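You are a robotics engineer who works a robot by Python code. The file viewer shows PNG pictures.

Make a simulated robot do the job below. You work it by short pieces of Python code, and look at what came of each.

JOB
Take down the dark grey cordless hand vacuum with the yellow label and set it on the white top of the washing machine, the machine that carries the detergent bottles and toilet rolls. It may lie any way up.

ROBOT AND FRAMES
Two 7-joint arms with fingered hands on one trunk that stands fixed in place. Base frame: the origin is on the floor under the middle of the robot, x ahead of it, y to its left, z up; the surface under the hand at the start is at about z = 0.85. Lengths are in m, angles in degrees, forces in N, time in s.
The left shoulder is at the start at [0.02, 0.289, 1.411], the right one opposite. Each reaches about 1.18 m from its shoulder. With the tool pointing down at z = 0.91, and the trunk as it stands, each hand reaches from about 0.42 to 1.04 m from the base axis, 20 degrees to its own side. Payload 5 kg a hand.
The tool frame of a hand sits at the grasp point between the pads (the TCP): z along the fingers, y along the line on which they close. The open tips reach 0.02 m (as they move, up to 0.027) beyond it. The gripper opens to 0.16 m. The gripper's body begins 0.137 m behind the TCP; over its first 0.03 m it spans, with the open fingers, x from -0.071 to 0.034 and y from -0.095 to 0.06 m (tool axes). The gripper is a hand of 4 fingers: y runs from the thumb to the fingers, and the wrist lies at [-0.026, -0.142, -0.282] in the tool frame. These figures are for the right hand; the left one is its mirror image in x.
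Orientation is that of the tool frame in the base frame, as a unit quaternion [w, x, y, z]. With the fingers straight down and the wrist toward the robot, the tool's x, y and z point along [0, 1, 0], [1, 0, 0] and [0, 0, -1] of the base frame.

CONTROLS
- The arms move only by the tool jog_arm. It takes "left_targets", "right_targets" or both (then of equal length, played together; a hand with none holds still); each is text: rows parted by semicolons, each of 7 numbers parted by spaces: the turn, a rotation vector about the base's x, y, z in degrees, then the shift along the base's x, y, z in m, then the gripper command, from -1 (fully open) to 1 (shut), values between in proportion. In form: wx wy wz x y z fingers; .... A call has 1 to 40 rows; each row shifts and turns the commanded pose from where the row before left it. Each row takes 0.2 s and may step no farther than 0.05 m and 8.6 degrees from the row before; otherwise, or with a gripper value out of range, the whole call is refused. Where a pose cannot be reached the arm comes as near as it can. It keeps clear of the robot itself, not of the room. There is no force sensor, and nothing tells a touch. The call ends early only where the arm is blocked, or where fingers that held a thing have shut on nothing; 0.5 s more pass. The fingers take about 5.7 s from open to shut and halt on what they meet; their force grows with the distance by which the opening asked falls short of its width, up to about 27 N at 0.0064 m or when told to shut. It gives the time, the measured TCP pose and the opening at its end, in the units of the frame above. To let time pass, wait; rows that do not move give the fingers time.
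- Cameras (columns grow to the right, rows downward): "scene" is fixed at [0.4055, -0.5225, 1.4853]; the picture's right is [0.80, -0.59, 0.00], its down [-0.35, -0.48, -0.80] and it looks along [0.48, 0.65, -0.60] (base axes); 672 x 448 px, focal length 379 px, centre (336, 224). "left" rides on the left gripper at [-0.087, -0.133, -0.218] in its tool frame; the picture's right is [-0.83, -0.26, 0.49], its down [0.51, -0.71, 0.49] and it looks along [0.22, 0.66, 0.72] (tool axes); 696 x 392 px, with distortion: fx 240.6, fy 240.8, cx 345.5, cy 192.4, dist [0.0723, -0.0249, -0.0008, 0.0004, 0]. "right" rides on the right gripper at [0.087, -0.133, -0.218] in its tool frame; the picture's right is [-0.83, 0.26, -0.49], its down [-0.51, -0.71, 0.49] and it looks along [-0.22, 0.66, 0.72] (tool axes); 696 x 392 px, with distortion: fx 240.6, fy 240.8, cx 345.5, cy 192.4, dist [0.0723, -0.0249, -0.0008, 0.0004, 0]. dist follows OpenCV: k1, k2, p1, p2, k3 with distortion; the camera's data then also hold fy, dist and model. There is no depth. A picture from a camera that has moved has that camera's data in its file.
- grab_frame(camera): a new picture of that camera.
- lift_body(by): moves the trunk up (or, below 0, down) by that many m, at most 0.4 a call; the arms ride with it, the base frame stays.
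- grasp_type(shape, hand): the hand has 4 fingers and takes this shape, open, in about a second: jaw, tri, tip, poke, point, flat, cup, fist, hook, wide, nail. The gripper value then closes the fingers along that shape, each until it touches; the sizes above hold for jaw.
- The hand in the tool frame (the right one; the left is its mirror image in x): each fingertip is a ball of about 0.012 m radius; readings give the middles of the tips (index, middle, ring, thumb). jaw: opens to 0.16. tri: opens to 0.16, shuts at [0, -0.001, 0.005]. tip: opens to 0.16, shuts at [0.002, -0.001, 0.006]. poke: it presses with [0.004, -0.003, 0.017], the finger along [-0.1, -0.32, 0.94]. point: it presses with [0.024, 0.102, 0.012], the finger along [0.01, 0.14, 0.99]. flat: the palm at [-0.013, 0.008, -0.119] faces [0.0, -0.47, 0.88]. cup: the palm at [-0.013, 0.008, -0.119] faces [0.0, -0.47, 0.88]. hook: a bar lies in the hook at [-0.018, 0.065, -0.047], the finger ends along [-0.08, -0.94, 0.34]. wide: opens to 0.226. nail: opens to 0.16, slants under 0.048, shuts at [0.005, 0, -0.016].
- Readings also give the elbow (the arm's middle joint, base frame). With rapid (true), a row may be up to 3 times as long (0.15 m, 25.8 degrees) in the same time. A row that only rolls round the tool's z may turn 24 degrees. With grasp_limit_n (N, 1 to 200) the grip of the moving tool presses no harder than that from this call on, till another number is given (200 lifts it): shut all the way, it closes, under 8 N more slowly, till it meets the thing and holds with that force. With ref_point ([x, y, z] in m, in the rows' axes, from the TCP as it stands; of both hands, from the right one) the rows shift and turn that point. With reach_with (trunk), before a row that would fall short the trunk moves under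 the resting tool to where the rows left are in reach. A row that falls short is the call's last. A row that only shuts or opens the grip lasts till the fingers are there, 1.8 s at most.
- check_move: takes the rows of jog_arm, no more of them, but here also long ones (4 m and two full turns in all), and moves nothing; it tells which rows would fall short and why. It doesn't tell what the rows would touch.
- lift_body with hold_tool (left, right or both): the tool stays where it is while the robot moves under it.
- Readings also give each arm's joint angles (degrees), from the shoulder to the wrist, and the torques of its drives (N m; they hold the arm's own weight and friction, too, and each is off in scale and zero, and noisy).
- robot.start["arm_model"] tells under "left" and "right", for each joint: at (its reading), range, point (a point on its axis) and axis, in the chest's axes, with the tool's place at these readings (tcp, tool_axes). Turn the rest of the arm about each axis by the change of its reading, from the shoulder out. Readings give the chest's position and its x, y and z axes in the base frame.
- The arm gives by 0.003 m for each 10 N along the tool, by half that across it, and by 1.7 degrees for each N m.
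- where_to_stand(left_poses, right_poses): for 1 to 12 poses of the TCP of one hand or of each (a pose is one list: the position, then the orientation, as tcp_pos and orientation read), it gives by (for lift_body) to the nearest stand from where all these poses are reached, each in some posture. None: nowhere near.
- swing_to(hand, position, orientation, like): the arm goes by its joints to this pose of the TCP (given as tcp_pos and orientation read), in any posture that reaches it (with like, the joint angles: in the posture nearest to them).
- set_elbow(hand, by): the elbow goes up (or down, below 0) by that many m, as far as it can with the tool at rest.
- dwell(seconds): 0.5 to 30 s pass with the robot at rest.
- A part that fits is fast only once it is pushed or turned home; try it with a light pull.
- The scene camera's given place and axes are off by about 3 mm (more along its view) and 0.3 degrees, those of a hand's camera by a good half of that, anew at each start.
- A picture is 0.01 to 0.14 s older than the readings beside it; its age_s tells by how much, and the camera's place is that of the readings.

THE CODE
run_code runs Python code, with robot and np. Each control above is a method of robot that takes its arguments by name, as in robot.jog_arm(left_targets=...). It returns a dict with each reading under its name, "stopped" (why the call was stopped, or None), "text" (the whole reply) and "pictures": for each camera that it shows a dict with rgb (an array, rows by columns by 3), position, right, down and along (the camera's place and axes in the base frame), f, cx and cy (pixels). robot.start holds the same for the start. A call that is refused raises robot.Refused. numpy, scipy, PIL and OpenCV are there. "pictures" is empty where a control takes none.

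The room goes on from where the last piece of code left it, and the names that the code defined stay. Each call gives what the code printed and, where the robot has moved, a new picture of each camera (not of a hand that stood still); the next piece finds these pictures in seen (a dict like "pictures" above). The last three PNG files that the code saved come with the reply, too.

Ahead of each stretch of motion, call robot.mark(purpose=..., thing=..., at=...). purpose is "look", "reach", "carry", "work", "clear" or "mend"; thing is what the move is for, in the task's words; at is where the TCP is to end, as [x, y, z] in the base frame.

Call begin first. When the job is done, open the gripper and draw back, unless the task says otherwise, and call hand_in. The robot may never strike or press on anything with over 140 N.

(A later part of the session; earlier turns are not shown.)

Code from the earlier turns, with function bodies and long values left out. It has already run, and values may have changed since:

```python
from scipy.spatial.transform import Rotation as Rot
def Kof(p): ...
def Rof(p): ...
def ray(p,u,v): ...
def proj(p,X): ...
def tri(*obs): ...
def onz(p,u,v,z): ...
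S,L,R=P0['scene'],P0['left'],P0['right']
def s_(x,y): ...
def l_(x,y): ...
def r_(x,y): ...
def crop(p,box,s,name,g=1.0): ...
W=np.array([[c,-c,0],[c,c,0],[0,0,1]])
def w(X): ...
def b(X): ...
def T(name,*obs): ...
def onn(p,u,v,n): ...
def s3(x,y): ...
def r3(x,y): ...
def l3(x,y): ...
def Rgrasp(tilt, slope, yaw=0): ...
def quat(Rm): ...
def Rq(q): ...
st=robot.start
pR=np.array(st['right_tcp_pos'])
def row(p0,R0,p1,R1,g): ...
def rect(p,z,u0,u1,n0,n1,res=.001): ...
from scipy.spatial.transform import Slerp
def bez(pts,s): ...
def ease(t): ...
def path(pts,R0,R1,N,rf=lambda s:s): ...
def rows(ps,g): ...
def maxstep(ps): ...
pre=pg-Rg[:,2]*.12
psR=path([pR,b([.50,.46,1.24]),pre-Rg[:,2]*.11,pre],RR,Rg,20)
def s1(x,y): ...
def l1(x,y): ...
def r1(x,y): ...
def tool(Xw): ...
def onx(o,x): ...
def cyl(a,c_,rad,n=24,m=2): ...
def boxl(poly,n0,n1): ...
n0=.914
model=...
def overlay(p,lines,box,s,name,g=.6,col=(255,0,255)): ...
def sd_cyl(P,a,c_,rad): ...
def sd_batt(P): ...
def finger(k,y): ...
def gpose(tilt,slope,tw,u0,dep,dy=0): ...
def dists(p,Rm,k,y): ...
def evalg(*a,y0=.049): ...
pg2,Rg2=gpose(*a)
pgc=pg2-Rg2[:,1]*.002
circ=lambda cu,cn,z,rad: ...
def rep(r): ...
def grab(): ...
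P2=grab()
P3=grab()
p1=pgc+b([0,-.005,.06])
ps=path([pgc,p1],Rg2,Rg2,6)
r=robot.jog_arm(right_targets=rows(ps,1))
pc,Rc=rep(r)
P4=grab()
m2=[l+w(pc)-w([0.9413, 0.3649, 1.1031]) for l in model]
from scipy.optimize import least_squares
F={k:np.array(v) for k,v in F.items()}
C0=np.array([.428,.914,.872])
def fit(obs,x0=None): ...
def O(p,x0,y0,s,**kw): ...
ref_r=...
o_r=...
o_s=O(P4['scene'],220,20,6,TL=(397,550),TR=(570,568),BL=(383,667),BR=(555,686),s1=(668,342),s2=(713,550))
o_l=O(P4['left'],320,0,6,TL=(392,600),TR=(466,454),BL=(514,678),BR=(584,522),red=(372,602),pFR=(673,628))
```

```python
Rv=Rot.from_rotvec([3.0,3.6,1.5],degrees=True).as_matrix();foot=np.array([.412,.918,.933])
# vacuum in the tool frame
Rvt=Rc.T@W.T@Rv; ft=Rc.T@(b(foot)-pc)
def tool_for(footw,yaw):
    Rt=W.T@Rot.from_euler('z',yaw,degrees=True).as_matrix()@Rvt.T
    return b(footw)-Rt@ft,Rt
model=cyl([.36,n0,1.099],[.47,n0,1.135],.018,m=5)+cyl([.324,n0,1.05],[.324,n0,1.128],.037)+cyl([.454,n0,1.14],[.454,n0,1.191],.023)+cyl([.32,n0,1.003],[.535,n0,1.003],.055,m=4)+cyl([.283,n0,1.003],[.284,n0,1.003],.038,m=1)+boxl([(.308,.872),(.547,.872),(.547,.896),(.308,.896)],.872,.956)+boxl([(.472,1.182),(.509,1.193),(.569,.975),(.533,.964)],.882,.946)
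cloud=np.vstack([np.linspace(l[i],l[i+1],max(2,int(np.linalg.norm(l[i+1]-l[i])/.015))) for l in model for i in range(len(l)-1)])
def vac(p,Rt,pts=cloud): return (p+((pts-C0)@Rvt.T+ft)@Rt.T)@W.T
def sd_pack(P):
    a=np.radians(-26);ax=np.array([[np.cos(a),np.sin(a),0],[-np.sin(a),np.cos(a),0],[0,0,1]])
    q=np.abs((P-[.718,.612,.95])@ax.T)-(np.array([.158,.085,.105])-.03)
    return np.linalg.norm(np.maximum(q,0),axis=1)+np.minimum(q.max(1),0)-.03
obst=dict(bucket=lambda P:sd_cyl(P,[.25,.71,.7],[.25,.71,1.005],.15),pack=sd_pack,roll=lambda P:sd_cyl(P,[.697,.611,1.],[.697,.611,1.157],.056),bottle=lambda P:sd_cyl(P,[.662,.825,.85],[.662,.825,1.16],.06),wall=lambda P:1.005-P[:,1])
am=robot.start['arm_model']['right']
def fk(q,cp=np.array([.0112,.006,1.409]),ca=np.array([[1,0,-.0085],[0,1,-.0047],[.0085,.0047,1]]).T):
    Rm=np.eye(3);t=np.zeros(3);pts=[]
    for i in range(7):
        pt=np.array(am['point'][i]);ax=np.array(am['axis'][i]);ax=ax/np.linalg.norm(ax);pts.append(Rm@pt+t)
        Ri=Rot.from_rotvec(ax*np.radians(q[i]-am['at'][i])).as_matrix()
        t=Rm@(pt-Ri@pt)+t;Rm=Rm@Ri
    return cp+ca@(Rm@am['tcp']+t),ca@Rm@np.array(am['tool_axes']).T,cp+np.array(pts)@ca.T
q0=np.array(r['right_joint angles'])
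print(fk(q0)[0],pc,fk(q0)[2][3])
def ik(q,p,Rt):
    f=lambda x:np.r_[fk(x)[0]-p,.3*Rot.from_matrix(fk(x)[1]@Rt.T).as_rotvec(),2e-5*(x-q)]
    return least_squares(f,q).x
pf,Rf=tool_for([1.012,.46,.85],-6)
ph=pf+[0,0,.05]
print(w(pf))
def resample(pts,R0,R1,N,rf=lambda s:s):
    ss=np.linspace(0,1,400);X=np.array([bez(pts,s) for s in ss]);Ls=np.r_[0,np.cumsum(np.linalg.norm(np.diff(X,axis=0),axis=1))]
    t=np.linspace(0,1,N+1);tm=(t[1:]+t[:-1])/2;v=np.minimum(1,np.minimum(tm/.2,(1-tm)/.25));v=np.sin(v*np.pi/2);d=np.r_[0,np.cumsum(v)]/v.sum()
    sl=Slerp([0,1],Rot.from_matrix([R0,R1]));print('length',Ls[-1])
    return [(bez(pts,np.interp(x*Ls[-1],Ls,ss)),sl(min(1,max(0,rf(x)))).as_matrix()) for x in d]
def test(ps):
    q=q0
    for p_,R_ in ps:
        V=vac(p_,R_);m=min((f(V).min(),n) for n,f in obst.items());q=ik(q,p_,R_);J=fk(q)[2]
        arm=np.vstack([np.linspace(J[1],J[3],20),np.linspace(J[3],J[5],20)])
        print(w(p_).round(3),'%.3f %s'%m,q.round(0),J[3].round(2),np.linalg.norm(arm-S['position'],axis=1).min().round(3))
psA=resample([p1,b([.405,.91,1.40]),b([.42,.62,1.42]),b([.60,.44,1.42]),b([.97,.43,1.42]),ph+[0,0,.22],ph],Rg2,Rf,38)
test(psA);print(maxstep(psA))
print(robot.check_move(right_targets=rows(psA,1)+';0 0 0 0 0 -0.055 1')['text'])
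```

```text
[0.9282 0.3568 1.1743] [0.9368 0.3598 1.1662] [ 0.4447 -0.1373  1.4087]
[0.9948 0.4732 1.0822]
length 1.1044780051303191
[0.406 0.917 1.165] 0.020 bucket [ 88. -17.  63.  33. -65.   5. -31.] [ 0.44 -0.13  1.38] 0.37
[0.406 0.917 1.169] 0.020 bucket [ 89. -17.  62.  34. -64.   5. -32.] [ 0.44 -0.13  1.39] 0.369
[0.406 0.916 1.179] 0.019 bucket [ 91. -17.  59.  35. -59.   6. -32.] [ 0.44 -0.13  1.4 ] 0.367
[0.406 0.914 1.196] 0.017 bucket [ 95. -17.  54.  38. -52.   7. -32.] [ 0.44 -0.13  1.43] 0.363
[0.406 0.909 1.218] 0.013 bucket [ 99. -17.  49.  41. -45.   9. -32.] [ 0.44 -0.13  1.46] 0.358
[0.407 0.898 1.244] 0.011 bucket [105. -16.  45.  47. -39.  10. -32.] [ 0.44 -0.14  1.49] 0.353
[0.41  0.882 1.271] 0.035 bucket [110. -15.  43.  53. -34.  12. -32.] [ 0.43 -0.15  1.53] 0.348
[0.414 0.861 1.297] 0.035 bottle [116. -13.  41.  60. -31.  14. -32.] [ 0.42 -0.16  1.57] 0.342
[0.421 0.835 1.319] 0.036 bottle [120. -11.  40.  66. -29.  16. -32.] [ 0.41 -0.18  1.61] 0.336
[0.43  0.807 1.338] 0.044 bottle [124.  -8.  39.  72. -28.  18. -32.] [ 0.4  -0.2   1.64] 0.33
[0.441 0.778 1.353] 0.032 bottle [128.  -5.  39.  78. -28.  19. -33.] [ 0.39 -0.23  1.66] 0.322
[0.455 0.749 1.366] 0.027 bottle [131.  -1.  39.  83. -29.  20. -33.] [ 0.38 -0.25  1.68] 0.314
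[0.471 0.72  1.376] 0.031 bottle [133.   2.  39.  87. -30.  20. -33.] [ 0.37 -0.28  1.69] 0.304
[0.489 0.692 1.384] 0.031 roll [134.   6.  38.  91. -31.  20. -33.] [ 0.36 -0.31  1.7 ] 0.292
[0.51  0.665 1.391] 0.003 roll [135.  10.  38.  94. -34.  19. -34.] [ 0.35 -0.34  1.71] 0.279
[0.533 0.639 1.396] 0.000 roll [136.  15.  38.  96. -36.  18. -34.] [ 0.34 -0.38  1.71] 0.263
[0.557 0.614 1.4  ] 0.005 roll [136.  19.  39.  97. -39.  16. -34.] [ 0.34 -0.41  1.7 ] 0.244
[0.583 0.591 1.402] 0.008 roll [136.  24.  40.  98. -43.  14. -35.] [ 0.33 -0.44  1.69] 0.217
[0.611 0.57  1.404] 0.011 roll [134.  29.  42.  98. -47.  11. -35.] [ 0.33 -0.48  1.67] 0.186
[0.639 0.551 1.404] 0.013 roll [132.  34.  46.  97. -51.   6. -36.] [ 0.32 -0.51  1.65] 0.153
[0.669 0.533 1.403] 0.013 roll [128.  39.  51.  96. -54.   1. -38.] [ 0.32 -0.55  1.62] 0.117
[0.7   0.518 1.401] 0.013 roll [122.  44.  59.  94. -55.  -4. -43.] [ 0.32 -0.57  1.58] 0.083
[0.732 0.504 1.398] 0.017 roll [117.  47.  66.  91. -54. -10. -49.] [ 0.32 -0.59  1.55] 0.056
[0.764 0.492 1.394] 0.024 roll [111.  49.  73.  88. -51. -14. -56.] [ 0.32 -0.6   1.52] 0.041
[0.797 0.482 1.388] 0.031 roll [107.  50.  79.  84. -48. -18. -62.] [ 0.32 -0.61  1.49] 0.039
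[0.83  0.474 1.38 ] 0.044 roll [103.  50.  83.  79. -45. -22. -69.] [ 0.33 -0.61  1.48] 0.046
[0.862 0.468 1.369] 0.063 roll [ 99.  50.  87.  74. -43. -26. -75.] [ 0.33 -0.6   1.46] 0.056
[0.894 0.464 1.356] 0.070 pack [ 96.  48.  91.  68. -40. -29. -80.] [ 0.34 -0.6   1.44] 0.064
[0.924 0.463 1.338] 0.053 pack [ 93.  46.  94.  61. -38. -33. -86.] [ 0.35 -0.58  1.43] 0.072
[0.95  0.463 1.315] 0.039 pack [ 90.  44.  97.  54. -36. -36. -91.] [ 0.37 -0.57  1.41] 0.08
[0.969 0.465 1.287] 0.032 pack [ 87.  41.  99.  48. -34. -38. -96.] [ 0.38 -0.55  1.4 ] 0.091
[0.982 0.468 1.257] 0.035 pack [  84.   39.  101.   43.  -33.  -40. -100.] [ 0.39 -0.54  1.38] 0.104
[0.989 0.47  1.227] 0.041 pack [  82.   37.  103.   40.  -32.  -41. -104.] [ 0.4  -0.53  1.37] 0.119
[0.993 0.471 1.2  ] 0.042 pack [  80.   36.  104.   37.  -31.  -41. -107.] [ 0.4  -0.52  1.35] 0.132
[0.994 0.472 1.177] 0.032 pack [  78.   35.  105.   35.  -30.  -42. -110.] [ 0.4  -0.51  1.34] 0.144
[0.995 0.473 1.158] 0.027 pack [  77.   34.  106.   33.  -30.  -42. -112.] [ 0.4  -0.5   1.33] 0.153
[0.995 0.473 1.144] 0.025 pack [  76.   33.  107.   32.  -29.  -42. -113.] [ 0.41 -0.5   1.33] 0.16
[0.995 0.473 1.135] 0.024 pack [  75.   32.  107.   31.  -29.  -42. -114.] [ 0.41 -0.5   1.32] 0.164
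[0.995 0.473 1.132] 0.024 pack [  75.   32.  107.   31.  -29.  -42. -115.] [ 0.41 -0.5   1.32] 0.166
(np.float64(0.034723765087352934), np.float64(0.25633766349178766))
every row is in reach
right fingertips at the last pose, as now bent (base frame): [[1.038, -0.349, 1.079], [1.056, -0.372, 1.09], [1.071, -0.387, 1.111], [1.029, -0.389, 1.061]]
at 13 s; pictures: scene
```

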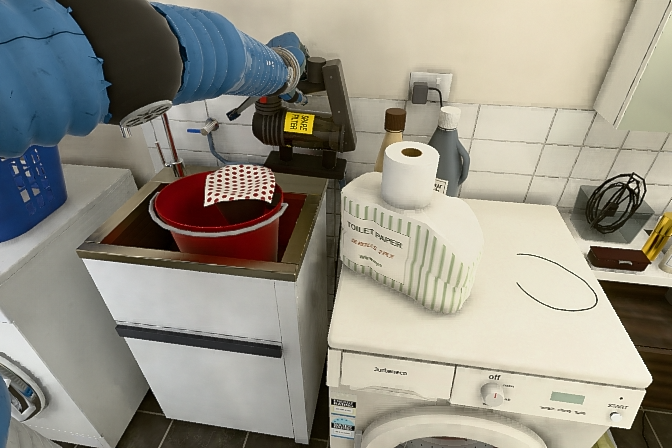

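```python
psA=resample([p1,b([.40,.93,1.40]),b([.40,.84,1.50]),b([.68,.66,1.53]),b([1.0,.49,1.50]),ph+b([.012,0,.26]),ph],Rg2,Rf,36)
test(psA);print(maxstep(psA))
print(robot.check_move(right_targets=rows(psA,1)+';0 0 0 0 0 -0.055 1')['text'])
```

```text
length 1.1703612947246058
[0.406 0.917 1.165] 0.020 bucket [ 88. -17.  63.  33. -65.   5. -31.] [ 0.44 -0.13  1.38] 0.37
[0.406 0.918 1.169] 0.020 bucket [ 89. -17.  62.  34. -64.   5. -31.] [ 0.44 -0.13  1.39] 0.369
[0.406 0.918 1.182] 0.021 bucket [ 91. -17.  60.  35. -60.   5. -31.] [ 0.44 -0.13  1.4 ] 0.368
[0.405 0.918 1.202] 0.021 bucket [ 94. -17.  56.  36. -56.   5. -31.] [ 0.44 -0.12  1.42] 0.366
[0.405 0.917 1.229] 0.021 bucket [ 98. -17.  53.  38. -51.   5. -30.] [ 0.44 -0.12  1.45] 0.363
[0.406 0.914 1.261] 0.032 bucket [102. -17.  50.  40. -47.   5. -29.] [ 0.44 -0.13  1.48] 0.36
[0.409 0.908 1.296] 0.048 wall [107. -16.  48.  43. -44.   5. -28.] [ 0.43 -0.13  1.51] 0.357
[0.417 0.897 1.332] 0.051 bottle [111. -15.  47.  47. -42.   4. -27.] [ 0.43 -0.14  1.54] 0.35
[0.429 0.881 1.365] 0.046 bottle [115. -12.  48.  50. -42.   4. -26.] [ 0.42 -0.16  1.57] 0.341
[0.447 0.862 1.394] 0.028 bottle [118.  -9.  49.  54. -42.   3. -26.] [ 0.42 -0.19  1.59] 0.327
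[0.47  0.84  1.417] 0.019 bottle [120.  -5.  50.  57. -43.   2. -27.] [ 0.42 -0.22  1.61] 0.31
[0.496 0.817 1.435] 0.036 bottle [121.  -1.  52.  60. -44.   0. -28.] [ 0.42 -0.25  1.62] 0.29
[0.524 0.795 1.449] 0.051 bottle [121.   4.  55.  63. -46.  -2. -30.] [ 0.42 -0.28  1.63] 0.267
[0.553 0.772 1.46 ] 0.063 bottle [121.   8.  58.  64. -47.  -4. -33.] [ 0.41 -0.32  1.62] 0.241
[0.583 0.749 1.468] 0.073 bottle [120.  12.  61.  66. -48.  -6. -36.] [ 0.41 -0.35  1.62] 0.214
[0.615 0.726 1.474] 0.080 roll [119.  16.  64.  66. -49.  -9. -39.] [ 0.41 -0.38  1.61] 0.186
[0.646 0.704 1.477] 0.084 roll [117.  20.  68.  66. -49. -12. -43.] [ 0.41 -0.41  1.59] 0.158
[0.678 0.682 1.479] 0.086 roll [115.  23.  71.  66. -49. -15. -47.] [ 0.41 -0.43  1.58] 0.131
[0.71  0.661 1.479] 0.087 roll [113.  26.  75.  65. -48. -18. -52.] [ 0.41 -0.45  1.56] 0.106
[0.743 0.639 1.476] 0.085 roll [111.  29.  78.  64. -47. -21. -56.] [ 0.41 -0.47  1.55] 0.083
[0.775 0.618 1.472] 0.082 roll [109.  31.  81.  62. -46. -24. -61.] [ 0.4  -0.48  1.54] 0.063
[0.808 0.598 1.465] 0.077 roll [107.  33.  84.  60. -45. -27. -65.] [ 0.4  -0.5   1.52] 0.045
[0.84  0.578 1.456] 0.069 roll [104.  34.  87.  57. -43. -30. -70.] [ 0.4  -0.5   1.51] 0.029
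[0.871 0.558 1.444] 0.059 roll [102.  35.  89.  53. -41. -33. -75.] [ 0.4  -0.51  1.49] 0.015
[0.901 0.539 1.428] 0.064 roll [100.  35.  92.  50. -40. -36. -80.] [ 0.4  -0.51  1.48] 0.011
[0.929 0.522 1.407] 0.084 roll [ 98.  35.  94.  46. -38. -39. -84.] [ 0.4  -0.52  1.47] 0.021
[0.953 0.507 1.381] 0.097 pack [ 95.  35.  96.  42. -37. -41. -89.] [ 0.4  -0.52  1.45] 0.036
[0.972 0.494 1.35 ] 0.074 pack [ 93.  35.  98.  39. -35. -43. -93.] [ 0.41 -0.51  1.43] 0.053
[0.985 0.485 1.315] 0.054 pack [ 90.  35. 100.  37. -34. -44. -97.] [ 0.41 -0.51  1.41] 0.071
[0.993 0.479 1.278] 0.043 pack [  87.   35.  101.   36.  -33.  -44. -101.] [ 0.41 -0.51  1.4 ] 0.09
[0.996 0.476 1.244] 0.044 pack [  84.   35.  103.   35.  -32.  -43. -104.] [ 0.41 -0.51  1.38] 0.108
[0.997 0.474 1.212] 0.046 pack [  81.   34.  104.   34.  -31.  -43. -107.] [ 0.41 -0.51  1.36] 0.125
[0.997 0.474 1.184] 0.037 pack [  79.   34.  105.   34.  -30.  -42. -109.] [ 0.41 -0.51  1.35] 0.139
[0.996 0.473 1.162] 0.029 pack [  77.   33.  106.   33.  -30.  -42. -112.] [ 0.41 -0.5   1.34] 0.151
[0.995 0.473 1.146] 0.025 pack [  76.   33.  107.   32.  -29.  -42. -113.] [ 0.41 -0.5   1.33] 0.159
[0.995 0.473 1.136] 0.024 pack [  75.   32.  107.   31.  -29.  -42. -114.] [ 0.41 -0.5   1.32] 0.164
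[0.995 0.473 1.132] 0.024 pack [  75.   32.  107.   31.  -29.  -42. -115.] [ 0.41 -0.5   1.32] 0.166
(np.float64(0.03884086936556991), np.float64(0.27056872924110426))
every row is in reach
right fingertips at the last pose, as now bent (base frame): [[1.039, -0.349, 1.079], [1.057, -0.372, 1.09], [1.071, -0.387, 1.111], [1.029, -0.389, 1.061]]
at 13 s; pictures: scene
```

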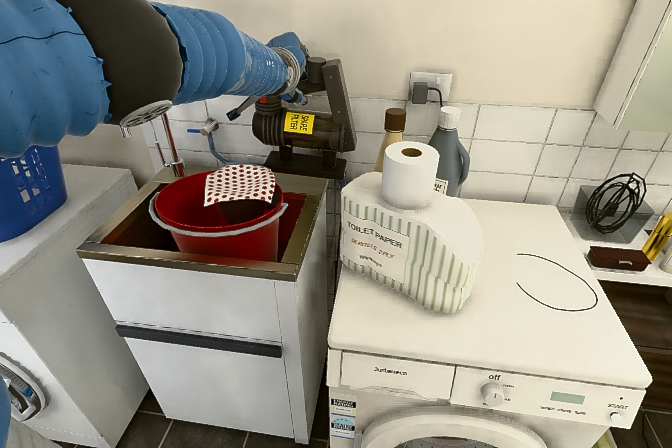

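```python
q=np.array(st['right_joint angles'])
for p_,R_ in psR: q=ik(q,p_,R_)
print(q.round(0),fk(q)[2][3],'real [109.6,-13.5,43.4,70,-8,30.7,-49.4]')
print(fk(np.array(st['right_joint angles']))[0],pR)
print(fk([109.6,-13.5,43.4,70,-8,30.7,-49.4])[0],pre)
psA=resample([p1,b([.40,.935,1.40]),b([.34,.80,1.51]),b([.66,.60,1.53]),b([1.0,.49,1.50]),ph+b([.012,0,.26]),ph],Rg2,Rf,36)
test(psA);print(maxstep(psA))
cm=robot.check_move(right_targets=rows(psA,1)+';0 0 0 0 0 -0.055 1');print({k:v for k,v in cm.items() if k!='pictures'})
```

```text
[117. -27.  22.  67. -12.  33. -17.] [ 0.3867 -0.0701  1.5573] real [109.6,-13.5,43.4,70,-8,30.7,-49.4]
[ 0.7585 -0.1661  1.19  ] [ 0.766  -0.168   1.1844]
[0.8433 0.3355 1.1919] [0.852  0.3384 1.1833]
length 1.1880402542789616
[0.406 0.917 1.165] 0.020 bucket [ 88. -17.  63.  33. -65.   5. -31.] [ 0.44 -0.13  1.38] 0.37
[0.406 0.918 1.169] 0.021 bucket [ 89. -17.  63.  34. -64.   5. -31.] [ 0.44 -0.13  1.39] 0.37
[0.406 0.918 1.182] 0.021 bucket [ 91. -17.  60.  34. -61.   5. -31.] [ 0.44 -0.13  1.4 ] 0.368
[0.405 0.919 1.202] 0.021 bucket [ 94. -17.  56.  36. -56.   5. -31.] [ 0.44 -0.12  1.42] 0.366
[0.403 0.917 1.23 ] 0.021 bucket [ 98. -18.  52.  38. -50.   6. -30.] [ 0.44 -0.12  1.45] 0.364
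[0.402 0.913 1.262] 0.032 bucket [103. -18.  48.  41. -45.   6. -29.] [ 0.43 -0.12  1.48] 0.362
[0.402 0.904 1.298] 0.052 wall [109. -17.  45.  45. -40.   7. -28.] [ 0.43 -0.13  1.52] 0.359
[0.406 0.89  1.334] 0.059 bottle [114. -16.  43.  50. -37.   7. -27.] [ 0.42 -0.14  1.56] 0.356
[0.414 0.87  1.367] 0.060 bottle [119. -13.  43.  55. -36.   7. -26.] [ 0.41 -0.16  1.6 ] 0.35
[0.428 0.847 1.395] 0.047 bottle [123. -10.  43.  60. -35.   7. -26.] [ 0.4  -0.18  1.63] 0.341
[0.447 0.822 1.419] 0.034 bottle [126.  -6.  44.  65. -36.   7. -26.] [ 0.39 -0.21  1.65] 0.328
[0.471 0.796 1.437] 0.041 bottle [128.  -2.  45.  68. -38.   6. -27.] [ 0.39 -0.24  1.66] 0.311
[0.498 0.771 1.452] 0.055 bottle [128.   3.  47.  71. -40.   5. -28.] [ 0.39 -0.28  1.67] 0.291
[0.526 0.746 1.463] 0.066 bottle [128.   7.  49.  73. -42.   3. -29.] [ 0.39 -0.32  1.67] 0.267
[0.557 0.723 1.471] 0.076 roll [128.  12.  52.  75. -44.   0. -31.] [ 0.39 -0.35  1.66] 0.241
[0.588 0.7   1.476] 0.081 roll [126.  17.  55.  75. -46.  -3. -34.] [ 0.39 -0.39  1.65] 0.211
[0.621 0.677 1.48 ] 0.085 roll [124.  21.  59.  75. -47.  -6. -38.] [ 0.39 -0.42  1.63] 0.18
[0.654 0.656 1.481] 0.088 roll [121.  25.  63.  75. -48. -10. -42.] [ 0.39 -0.45  1.62] 0.15
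[0.687 0.636 1.481] 0.088 roll [119.  29.  68.  74. -48. -13. -47.] [ 0.38 -0.47  1.59] 0.122
[0.721 0.616 1.479] 0.088 roll [116.  32.  72.  72. -47. -17. -52.] [ 0.38 -0.49  1.57] 0.096
[0.756 0.597 1.474] 0.085 roll [113.  34.  76.  70. -46. -20. -57.] [ 0.38 -0.51  1.55] 0.074
[0.79  0.578 1.468] 0.080 roll [110.  36.  79.  67. -44. -24. -62.] [ 0.38 -0.52  1.54] 0.056
[0.824 0.561 1.459] 0.071 roll [107.  37.  83.  63. -43. -27. -67.] [ 0.38 -0.53  1.52] 0.038
[0.857 0.544 1.446] 0.060 roll [105.  38.  86.  60. -41. -31. -73.] [ 0.38 -0.53  1.5 ] 0.022
[0.89  0.528 1.431] 0.061 roll [102.  38.  89.  55. -39. -34. -78.] [ 0.39 -0.53  1.49] 0.008
[0.92  0.513 1.41 ] 0.081 roll [ 99.  38.  91.  50. -37. -37. -83.] [ 0.39 -0.53  1.47] 0.014
[0.947 0.501 1.384] 0.100 pack [ 96.  37.  94.  46. -36. -40. -88.] [ 0.4  -0.53  1.45] 0.03
[0.969 0.49  1.353] 0.076 pack [ 93.  36.  96.  41. -34. -42. -93.] [ 0.4  -0.52  1.44] 0.048
[0.983 0.483 1.317] 0.055 pack [ 90.  36.  98.  38. -33. -43. -97.] [ 0.4  -0.52  1.42] 0.067
[0.992 0.478 1.281] 0.043 pack [  87.   35.   99.   36.  -31.  -43. -101.] [ 0.41 -0.52  1.4 ] 0.087
[0.996 0.476 1.245] 0.044 pack [  84.   35.  101.   35.  -30.  -43. -104.] [ 0.41 -0.51  1.38] 0.105
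[0.997 0.474 1.213] 0.046 pack [  82.   35.  102.   34.  -29.  -43. -107.] [ 0.41 -0.51  1.36] 0.122
[0.997 0.474 1.185] 0.037 pack [  80.   34.  103.   34.  -29.  -42. -110.] [ 0.41 -0.51  1.35] 0.137
[0.996 0.473 1.163] 0.029 pack [  78.   33.  104.   33.  -28.  -42. -112.] [ 0.41 -0.5   1.34] 0.148
[0.995 0.473 1.146] 0.025 pack [  77.   33.  105.   32.  -27.  -42. -114.] [ 0.41 -0.5   1.33] 0.157
[0.995 0.473 1.136] 0.024 pack [  76.   33.  105.   31.  -27.  -42. -115.] [ 0.41 -0.5   1.32] 0.162
[0.995 0.473 1.132] 0.024 pack [  76.   32.  106.   31.  -27.  -42. -115.] [ 0.41 -0.5   1.32] 0.164
(np.float64(0.039427350285212326), np.float64(0.27056872924110426))
{'stopped': None, 'text': 'every row is in reach\nright fingertips at the last pose, as now bent (base frame): [[1.038, -0.349, 1.079], [1.056, -0.372, 1.09], [1.071, -0.387, 1.111], [1.029, -0.389, 1.062]]', 'every row is in reach': '', 'right fingertips at the last pose, as now bent (base frame)': [[1.038, -0.349, 1.079], [1.056, -0.372, 1.09], [1.071, -0.387, 1.111], [1.029, -0.389, 1.062]]}
at 13 s; pictures: scene
```

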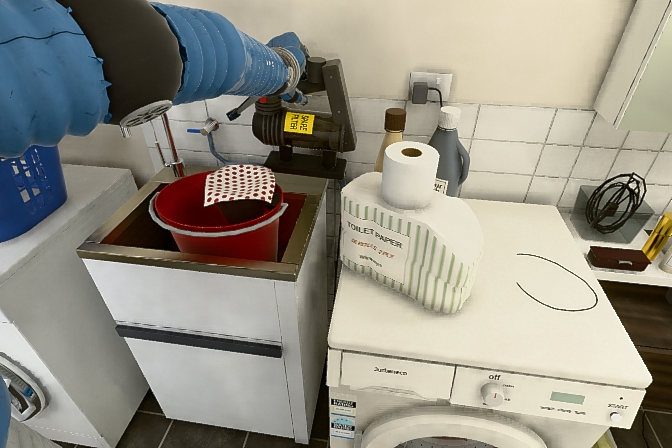

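```python
CP=[p1,b([.40,.935,1.40]),b([.34,.80,1.51]),b([.66,.60,1.53]),b([1.0,.49,1.50]),ph+b([.012,0,.26]),ph]
def split(pts,s):
    pts=np.array(pts);A=[pts[0]];B=[pts[-1]]
    while len(pts)>1:
        pts=pts[:-1]*(1-s)+pts[1:]*s;A.append(pts[0]);B.append(pts[-1])
    return A,B[::-1]
sm=min(np.linspace(0,1,200),key=lambda s:abs(w(bez(CP,s))[0]-.61))
CA,CB=split(CP,sm);Rm_=Slerp([0,1],Rot.from_matrix([Rg2,Rf]))(.45).as_matrix()
ps=resample(CA,Rg2,Rm_,16);print(maxstep(ps))
r=robot.jog_arm(right_targets=rows(ps,1))
pc,Rc=rep(r);print(w(pc),w(CA[-1]))
P5=grab()
m2=[vac(pc,Rc,l) for l in model]
overlay(P5['right'],m2,(0,100,500,392),3,'c.png')
```

```text
length 0.5185162286185684
(np.float64(0.03862813993991877), np.float64(0.27337505236137266))
t: 16.6
right_tcp_pos: [0.9163, 0.0476, 1.4809]
right_orientation: [0.328, 0.224, 0.89, 0.224]
right_width: 0.0168
right_shape: jaw
right_fingertips: [[0.0097, 0.017, 0.0053], [-0.0192, 0.0109, 0.0055], [-0.048, 0.0146, 0.0002], [0.0013, -0.0253, 0.0033]]
right_joint angles: [126.4, 20.8, 57.0, 77.2, -46.8, -4.5, -36.0]
right_joint torques: [64.89, 4.3, 29.41, -21.09, 0.26, 9.13, 0.15]
right_elbow: [0.3767, -0.4216, 1.6452]
right joints allow a turn about the tool's z of: [160.0, -60.0]
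trunk travel left (down, up): [-0.412, 0.278]
chest position: [0.0112, 0.0035, 1.4084]
chest axes: [[1.0, 0.0, -0.0085], [0.0, 1.0, -0.0023], [0.0085, 0.0023, 1.0]]
stopped None
[0.6143 0.6816 1.4809] [0.6127 0.6828 1.4791]
at 17 s; pictures: scene, right, c.png
```

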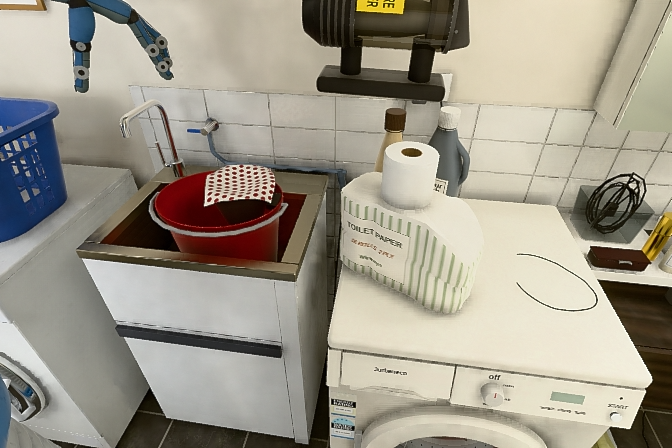

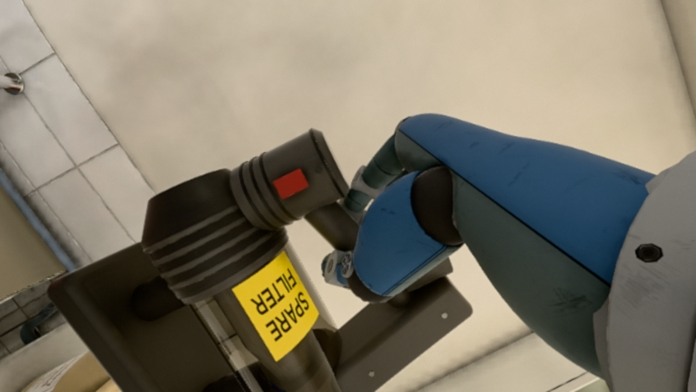

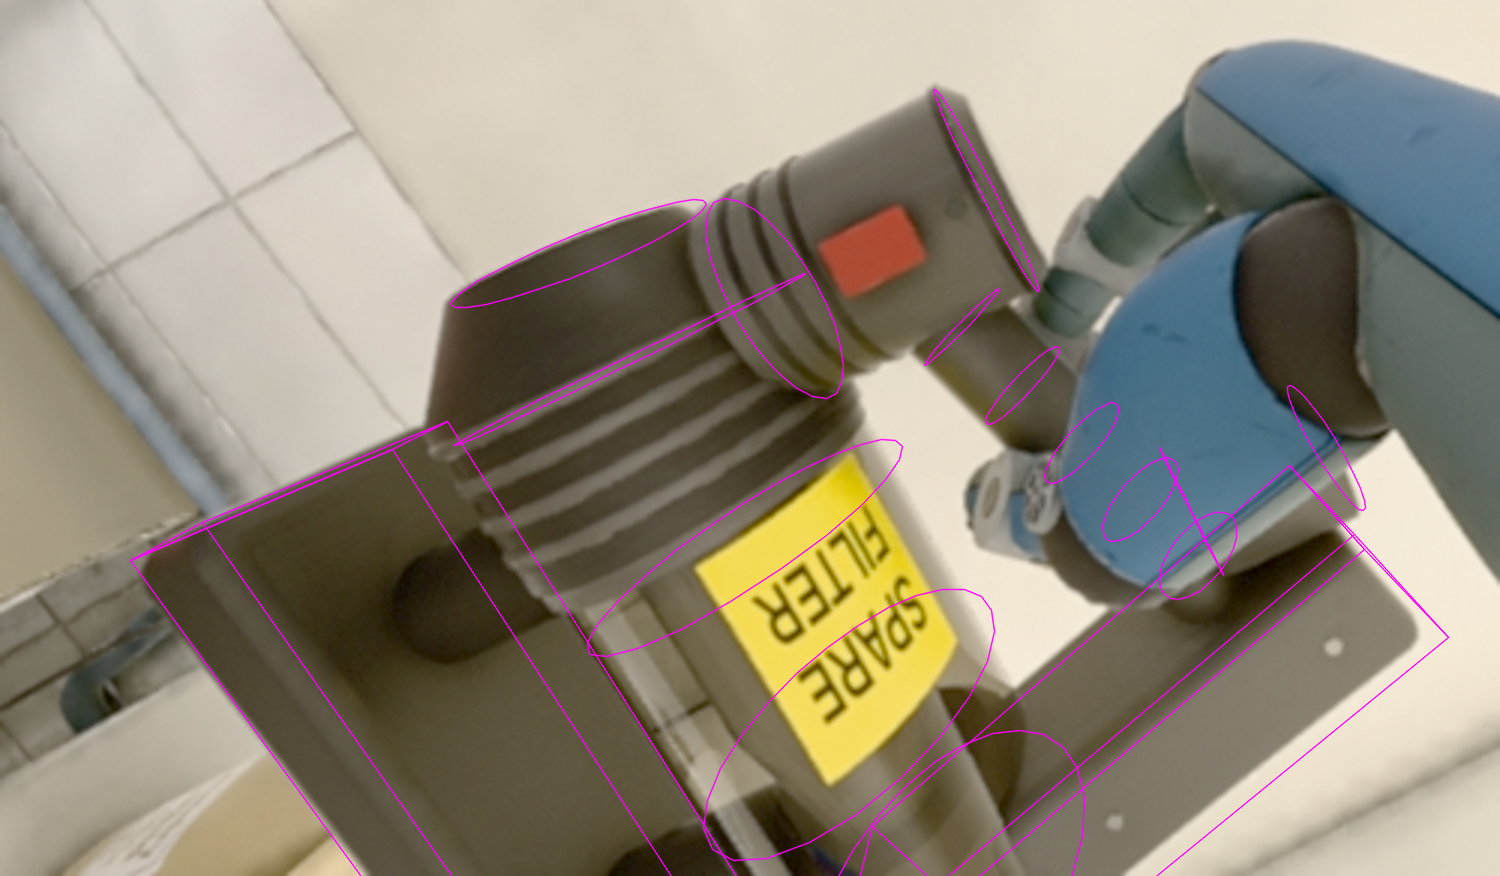

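```python
q0=np.array(r['right_joint angles'])
psB=resample(CB,Rm_,Rf,22)
def with_elbow(q,dz):
    p_,R_,J=fk(q);z0=J[3,2]
    for z in np.linspace(z0,z0+dz,15)[1:]:
        f=lambda x:np.r_[fk(x)[0]-p_,.3*Rot.from_matrix(fk(x)[1]@R_.T).as_rotvec(),.2*(fk(x)[2][3,2]-z),2e-6*(x-q)]
        q=least_squares(f,q).x
    return q
for dz in (.13,.1,.06,0,-.1,-.15,-.2,-.25):
    q=with_elbow(q0,dz) if dz else q0;qs=q;dm=9;Q=[]
    for p_,R_ in psB+[(pf,Rf),(pf-Rf[:,2]*.06,Rf),(pf-Rf[:,2]*.13,Rf)]:
        q=ik(q,p_+[-.007,0,.007],R_);J=fk(q)[2];Q.append(q)
        arm=np.vstack([np.linspace(J[1],J[3],20),np.linspace(J[3],J[5],20)])
        dm=min(dm,np.linalg.norm(arm-S['position'],axis=1).min())
    print(dz,qs.round(0),fk(qs)[2][3],'min',round(dm,3),'place',Q[-3].round(0),fk(Q[-3])[2][3],'end',J[3])
overlay(P5['scene'],m2,(280,0,490,130),6,'a.png')
overlay(P5['left'],m2,(280,0,696,200),3,'b.png')
```

```text
length 0.6695269329712294
0.13 [ 144.   -7.    9.   77.  105.  -33. -145.] [ 0.3088 -0.2274  1.7502] min 0.069 place [  92.   19.    0.   30.   91.  -55. -146.] [ 0.4458 -0.4277  1.3893] end [ 0.3994 -0.4712  1.5638]
0.1 [ 144.   -6.    9.   77.  104.  -33. -145.] [ 0.3097 -0.2276  1.7495] min 0.069 place [  92.   19.    0.   30.   91.  -55. -146.] [ 0.4458 -0.4277  1.3893] end [ 0.3994 -0.4714  1.5638]
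0.06 [ 136.   12.   37.   77.   80.  -11. -147.] [ 0.3476 -0.3571  1.71  ] min 0.023 place [  91.   24.   22.   30.   69.  -50. -144.] [ 0.4355 -0.4544  1.3835] end [ 0.3635 -0.5484  1.5317]
0 [126.  21.  57.  77. -47.  -4. -36.] [ 0.3774 -0.4157  1.65  ] min 0.013 place [  72.   32.  107.   30.  -25.  -42. -119.] [ 0.4034 -0.4917  1.3   ] end [ 0.3074 -0.6249  1.3502]
-0.1 [110.  26.  85.  77. -94. -21. -10.] [ 0.4145 -0.4495  1.55  ] min 0.011 place [  68.   30.  126.   30.  -46.  -45. -114.] [ 0.4014 -0.4828  1.2787] end [ 0.305  -0.6151  1.3031]
-0.15 [ 102.   26.   99.   77. -101.  -29.  -12.] [ 0.4294 -0.448   1.5   ] min 0.025 place [  66.   29.  133.   30.  -53.  -46. -112.] [ 0.4013 -0.478   1.2716] end [ 0.3053 -0.608   1.2842]
-0.2 [  94.   24.  112.   77. -108.  -37.  -16.] [ 0.442  -0.4352  1.45  ] min 0.062 place [  65.   27.  142.   30.  -62.  -48. -111.] [ 0.4017 -0.4711  1.2635] end [ 0.307  -0.5958  1.2597]
-0.25 [  86.   20.  126.   77. -114.  -45.  -20.] [ 0.452  -0.4093  1.4   ] min 0.102 place [  64.   25.  152.   30.  -72.  -50. -109.] [ 0.4029 -0.4613  1.255 ] end [ 0.3115 -0.5747  1.2294]
at 17 s; pictures: a.png, b.png
```

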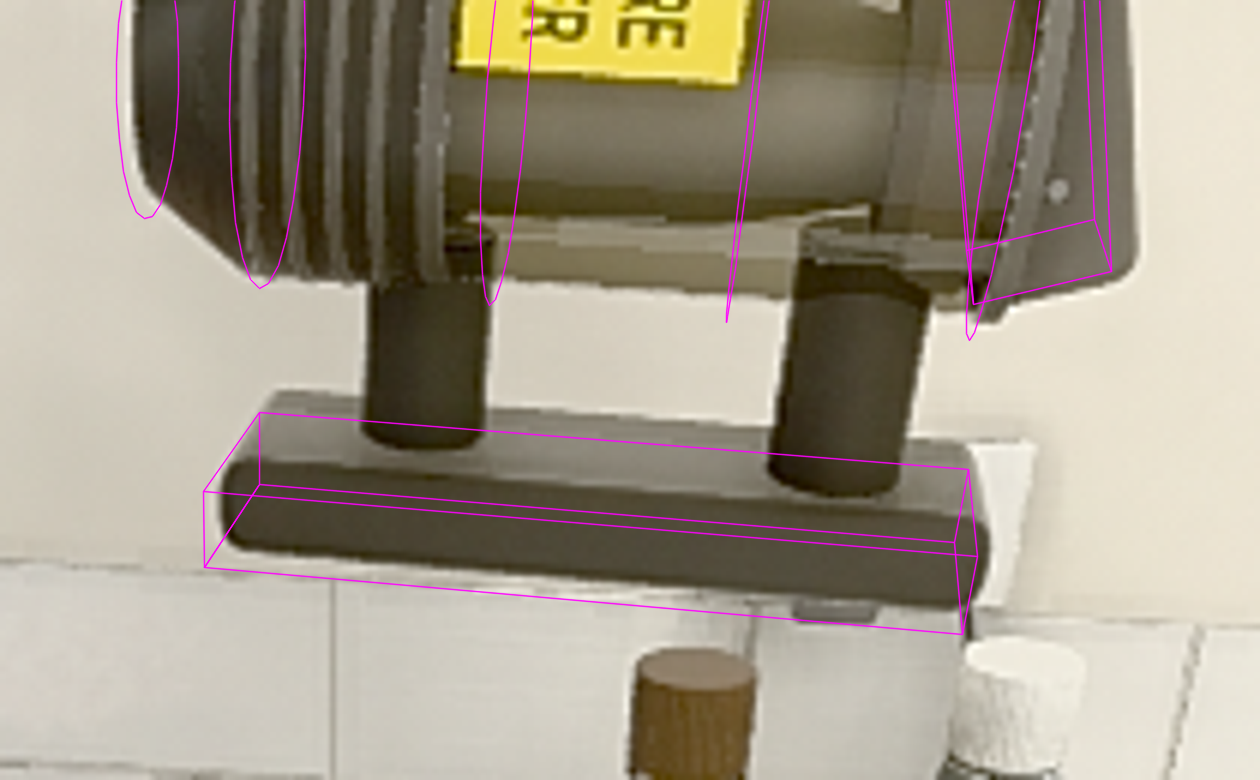

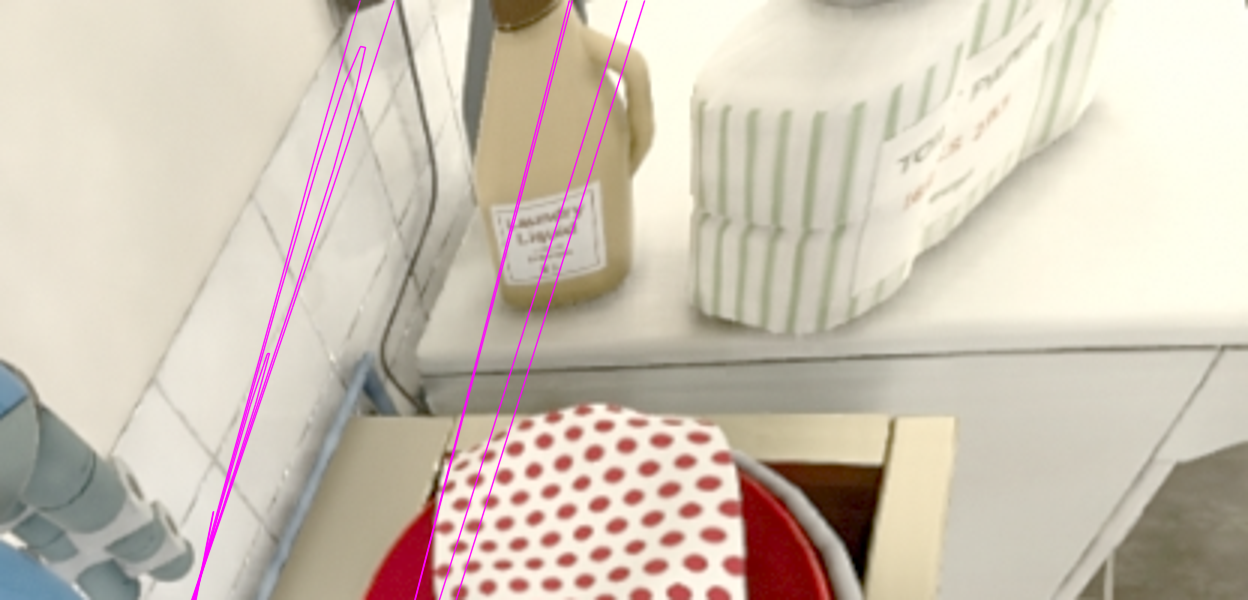

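```python
robot.mark(purpose='carry',thing='dark grey cordless hand vacuum',at=[float(x) for x in pf])
CB2=list(CB);ph2=pf+[0,0,.035];CB2[-1]=ph2
psB=resample(CB2,Rm_,Rf,26);print(maxstep(psB))
r=robot.jog_arm(right_targets=rows(psB,1))
pc,Rc=rep(r);print(w(pc),w(ph2),Rot.from_matrix(W@Rc@Rf.T@W.T).as_rotvec(degrees=True))
P6=grab()
m2=[vac(pc,Rc,l) for l in model]
overlay(P6['scene'],m2,(420,130,672,400),4,'a.png',g=.8)
overlay(P6['right'],m2,(0,60,500,392),3,'c.png')
crop(P6['left'],(500,0,696,130),5,'b.png',1.2)
```

```text
length 0.6839645148044763
(np.float64(0.03141471670387196), np.float64(0.2059493435382526))
t: 22.3
right_tcp_pos: [1.0367, -0.3733, 1.1187]
right_orientation: [0.337, 0.246, 0.888, 0.193]
right_width: 0.0155
right_shape: jaw
right_fingertips: [[0.0106, 0.016, 0.0055], [-0.0204, 0.0113, 0.0063], [-0.0485, 0.0138, 0.0], [-0.0005, -0.0242, 0.0035]]
right_joint angles: [74.7, 35.4, 105.1, 36.7, -26.8, -39.9, -114.5]
right_joint torques: [72.03, 3.5, 24.73, 6.85, 5.7, 0.89, 0.06]
right_elbow: [0.3913, -0.5199, 1.3176]
right joints allow a turn about the tool's z of: [190.0, -10.0]
trunk travel left (down, up): [-0.412, 0.278]
chest position: [0.0121, -0.0005, 1.4095]
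chest axes: [[1.0, 0.0, -0.0091], [0.0, 1.0, 0.0003], [0.0091, -0.0003, 1.0]]
stopped None
[0.997  0.4691 1.1187] [0.9948 0.4732 1.1172] [-0.2658  0.0397  0.4232]
at 22 s; pictures: scene, right, a.png, c.png, b.png
```

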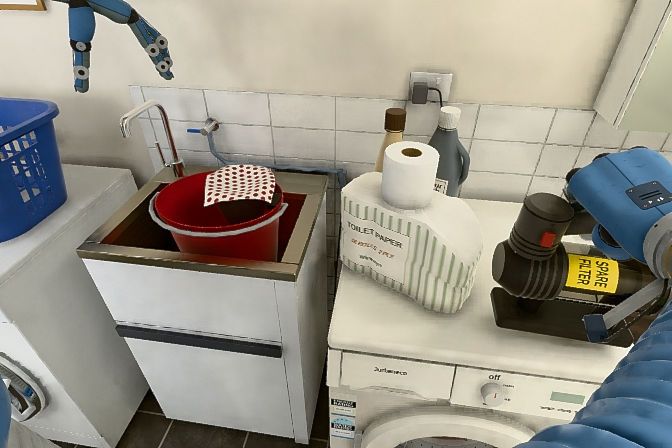

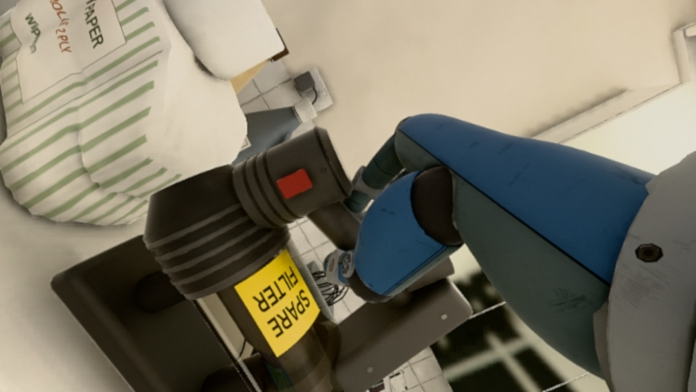

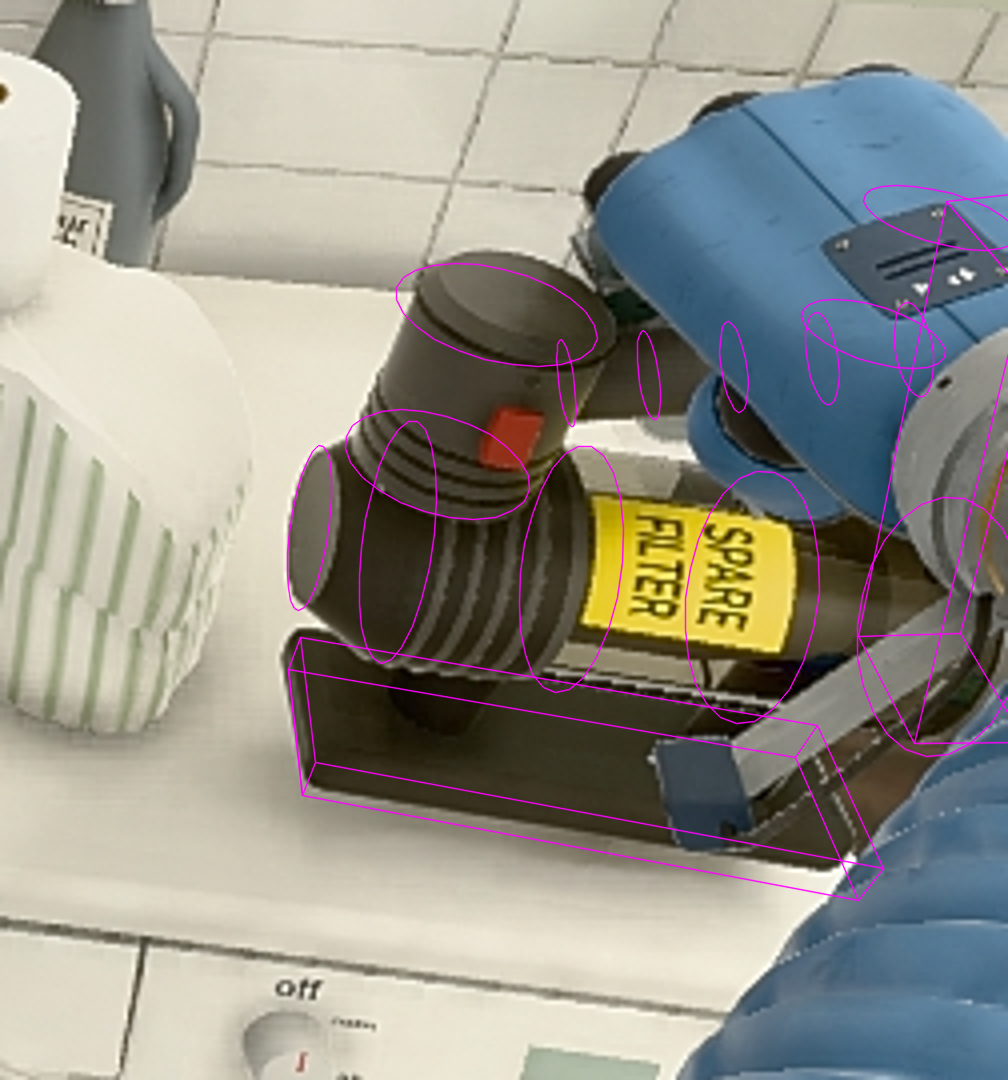

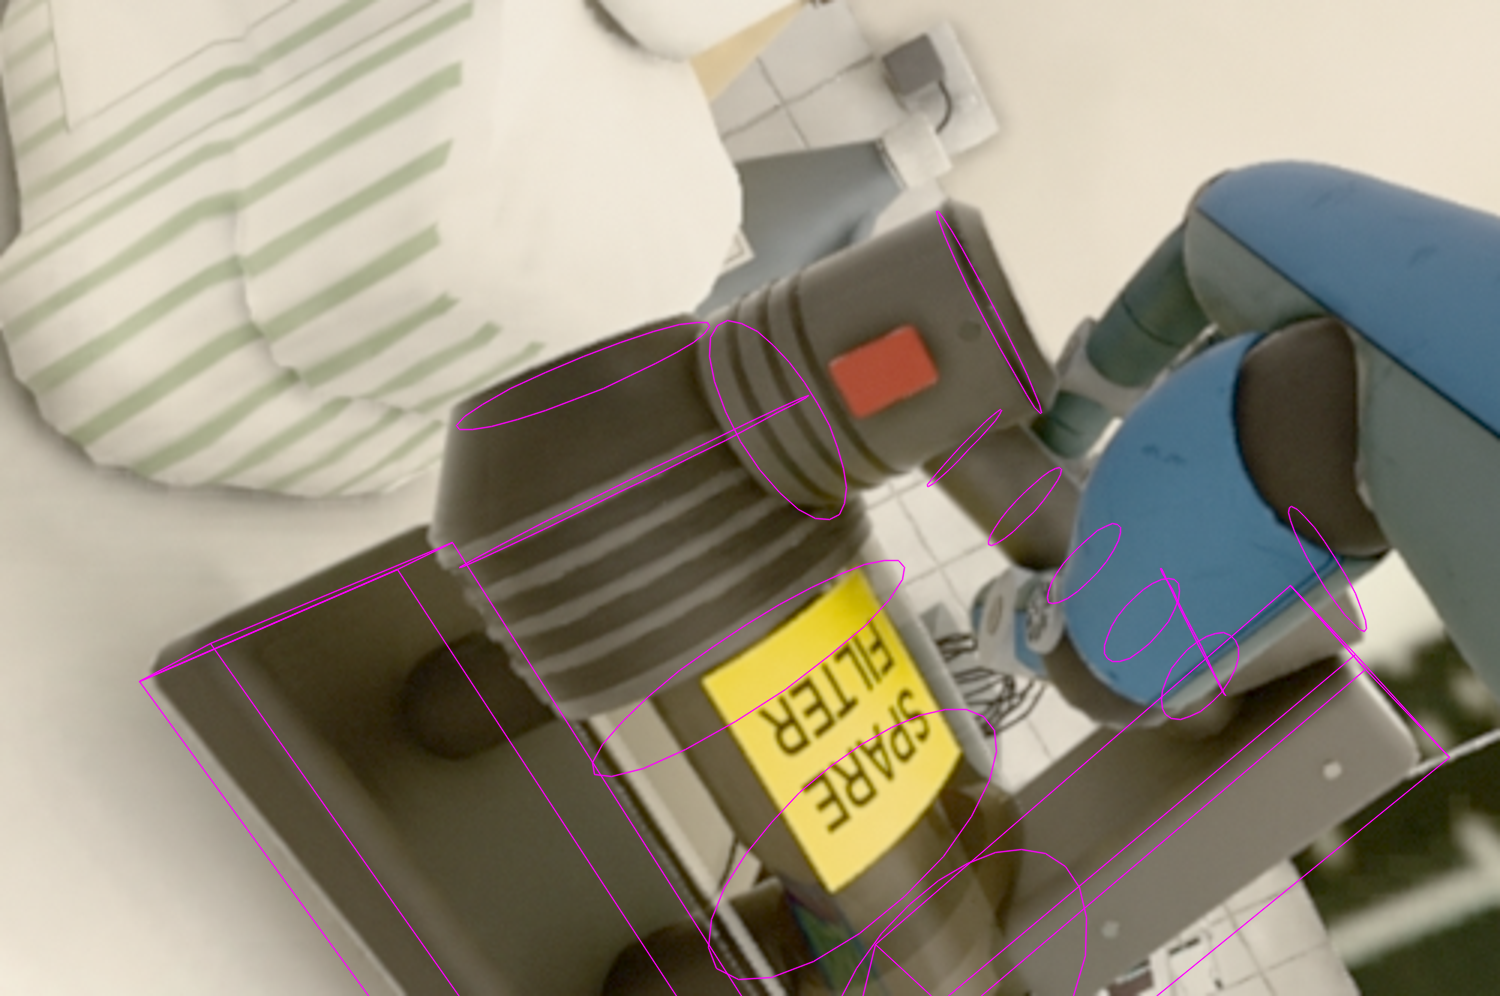

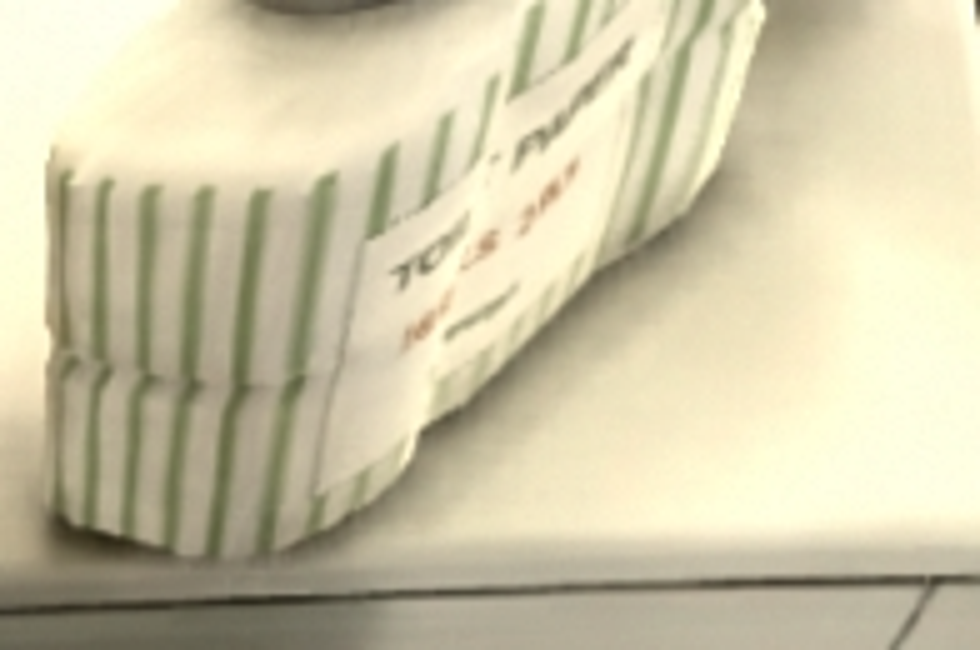

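```python
o_r=O(P6['right'],0,60,3,TL=(861,570),TR=(962,751),BL=(701,679),BR=(834,894),red=(884,371),s1=(1332,770),s2=(1109,929))
o_s=O(P6['scene'],420,130,4,TL=(592,494),TR=(786,523),BL=(582,622),BR=(782,653),red=(513,440))
x0=np.r_[0,0,-.1,1.012,.46,.885]
xa=fit(o_r,x0);xb=fit(o_r+o_s,x0)
def posed(x,l): return (l-C0)@Rot.from_rotvec(x[:3]).as_matrix().T+x[3:]
plate=np.array([[.308,.872,.872],[.547,.872,.872],[.547,.956,.872],[.308,.956,.872]])
print(posed(xa,plate));print(posed(xb,plate))
print('pack',sd_pack(posed(xb,cloud)).min())
overlay(P6['scene'],[posed(xb,l) for l in model],(420,130,672,400),4,'a.png',g=.8)
fp=posed(xb,plate);fp[:,2]=.849
overlay(S,[np.vstack([fp,fp[:1]])],(420,200,672,420),4,'b.png',g=1)
```

```text
rot [ 1.7363  2.0506 -2.0538] foot [1.0058 0.4634 0.8869] rms 0.84
rot [ 1.3083  2.3042 -1.4935] foot [1.0059 0.4621 0.8871] rms 1.56
[[0.8845 0.4257 0.89  ]
 [1.1232 0.4173 0.8813]
 [1.1262 0.5012 0.8838]
 [0.8875 0.5096 0.8925]]
[[0.8849 0.4232 0.891 ]
 [1.1236 0.4171 0.8814]
 [1.1258 0.501  0.8832]
 [0.8871 0.5071 0.8929]]
pack 0.024927605487172766
at 22 s; pictures: a.png, b.png
```

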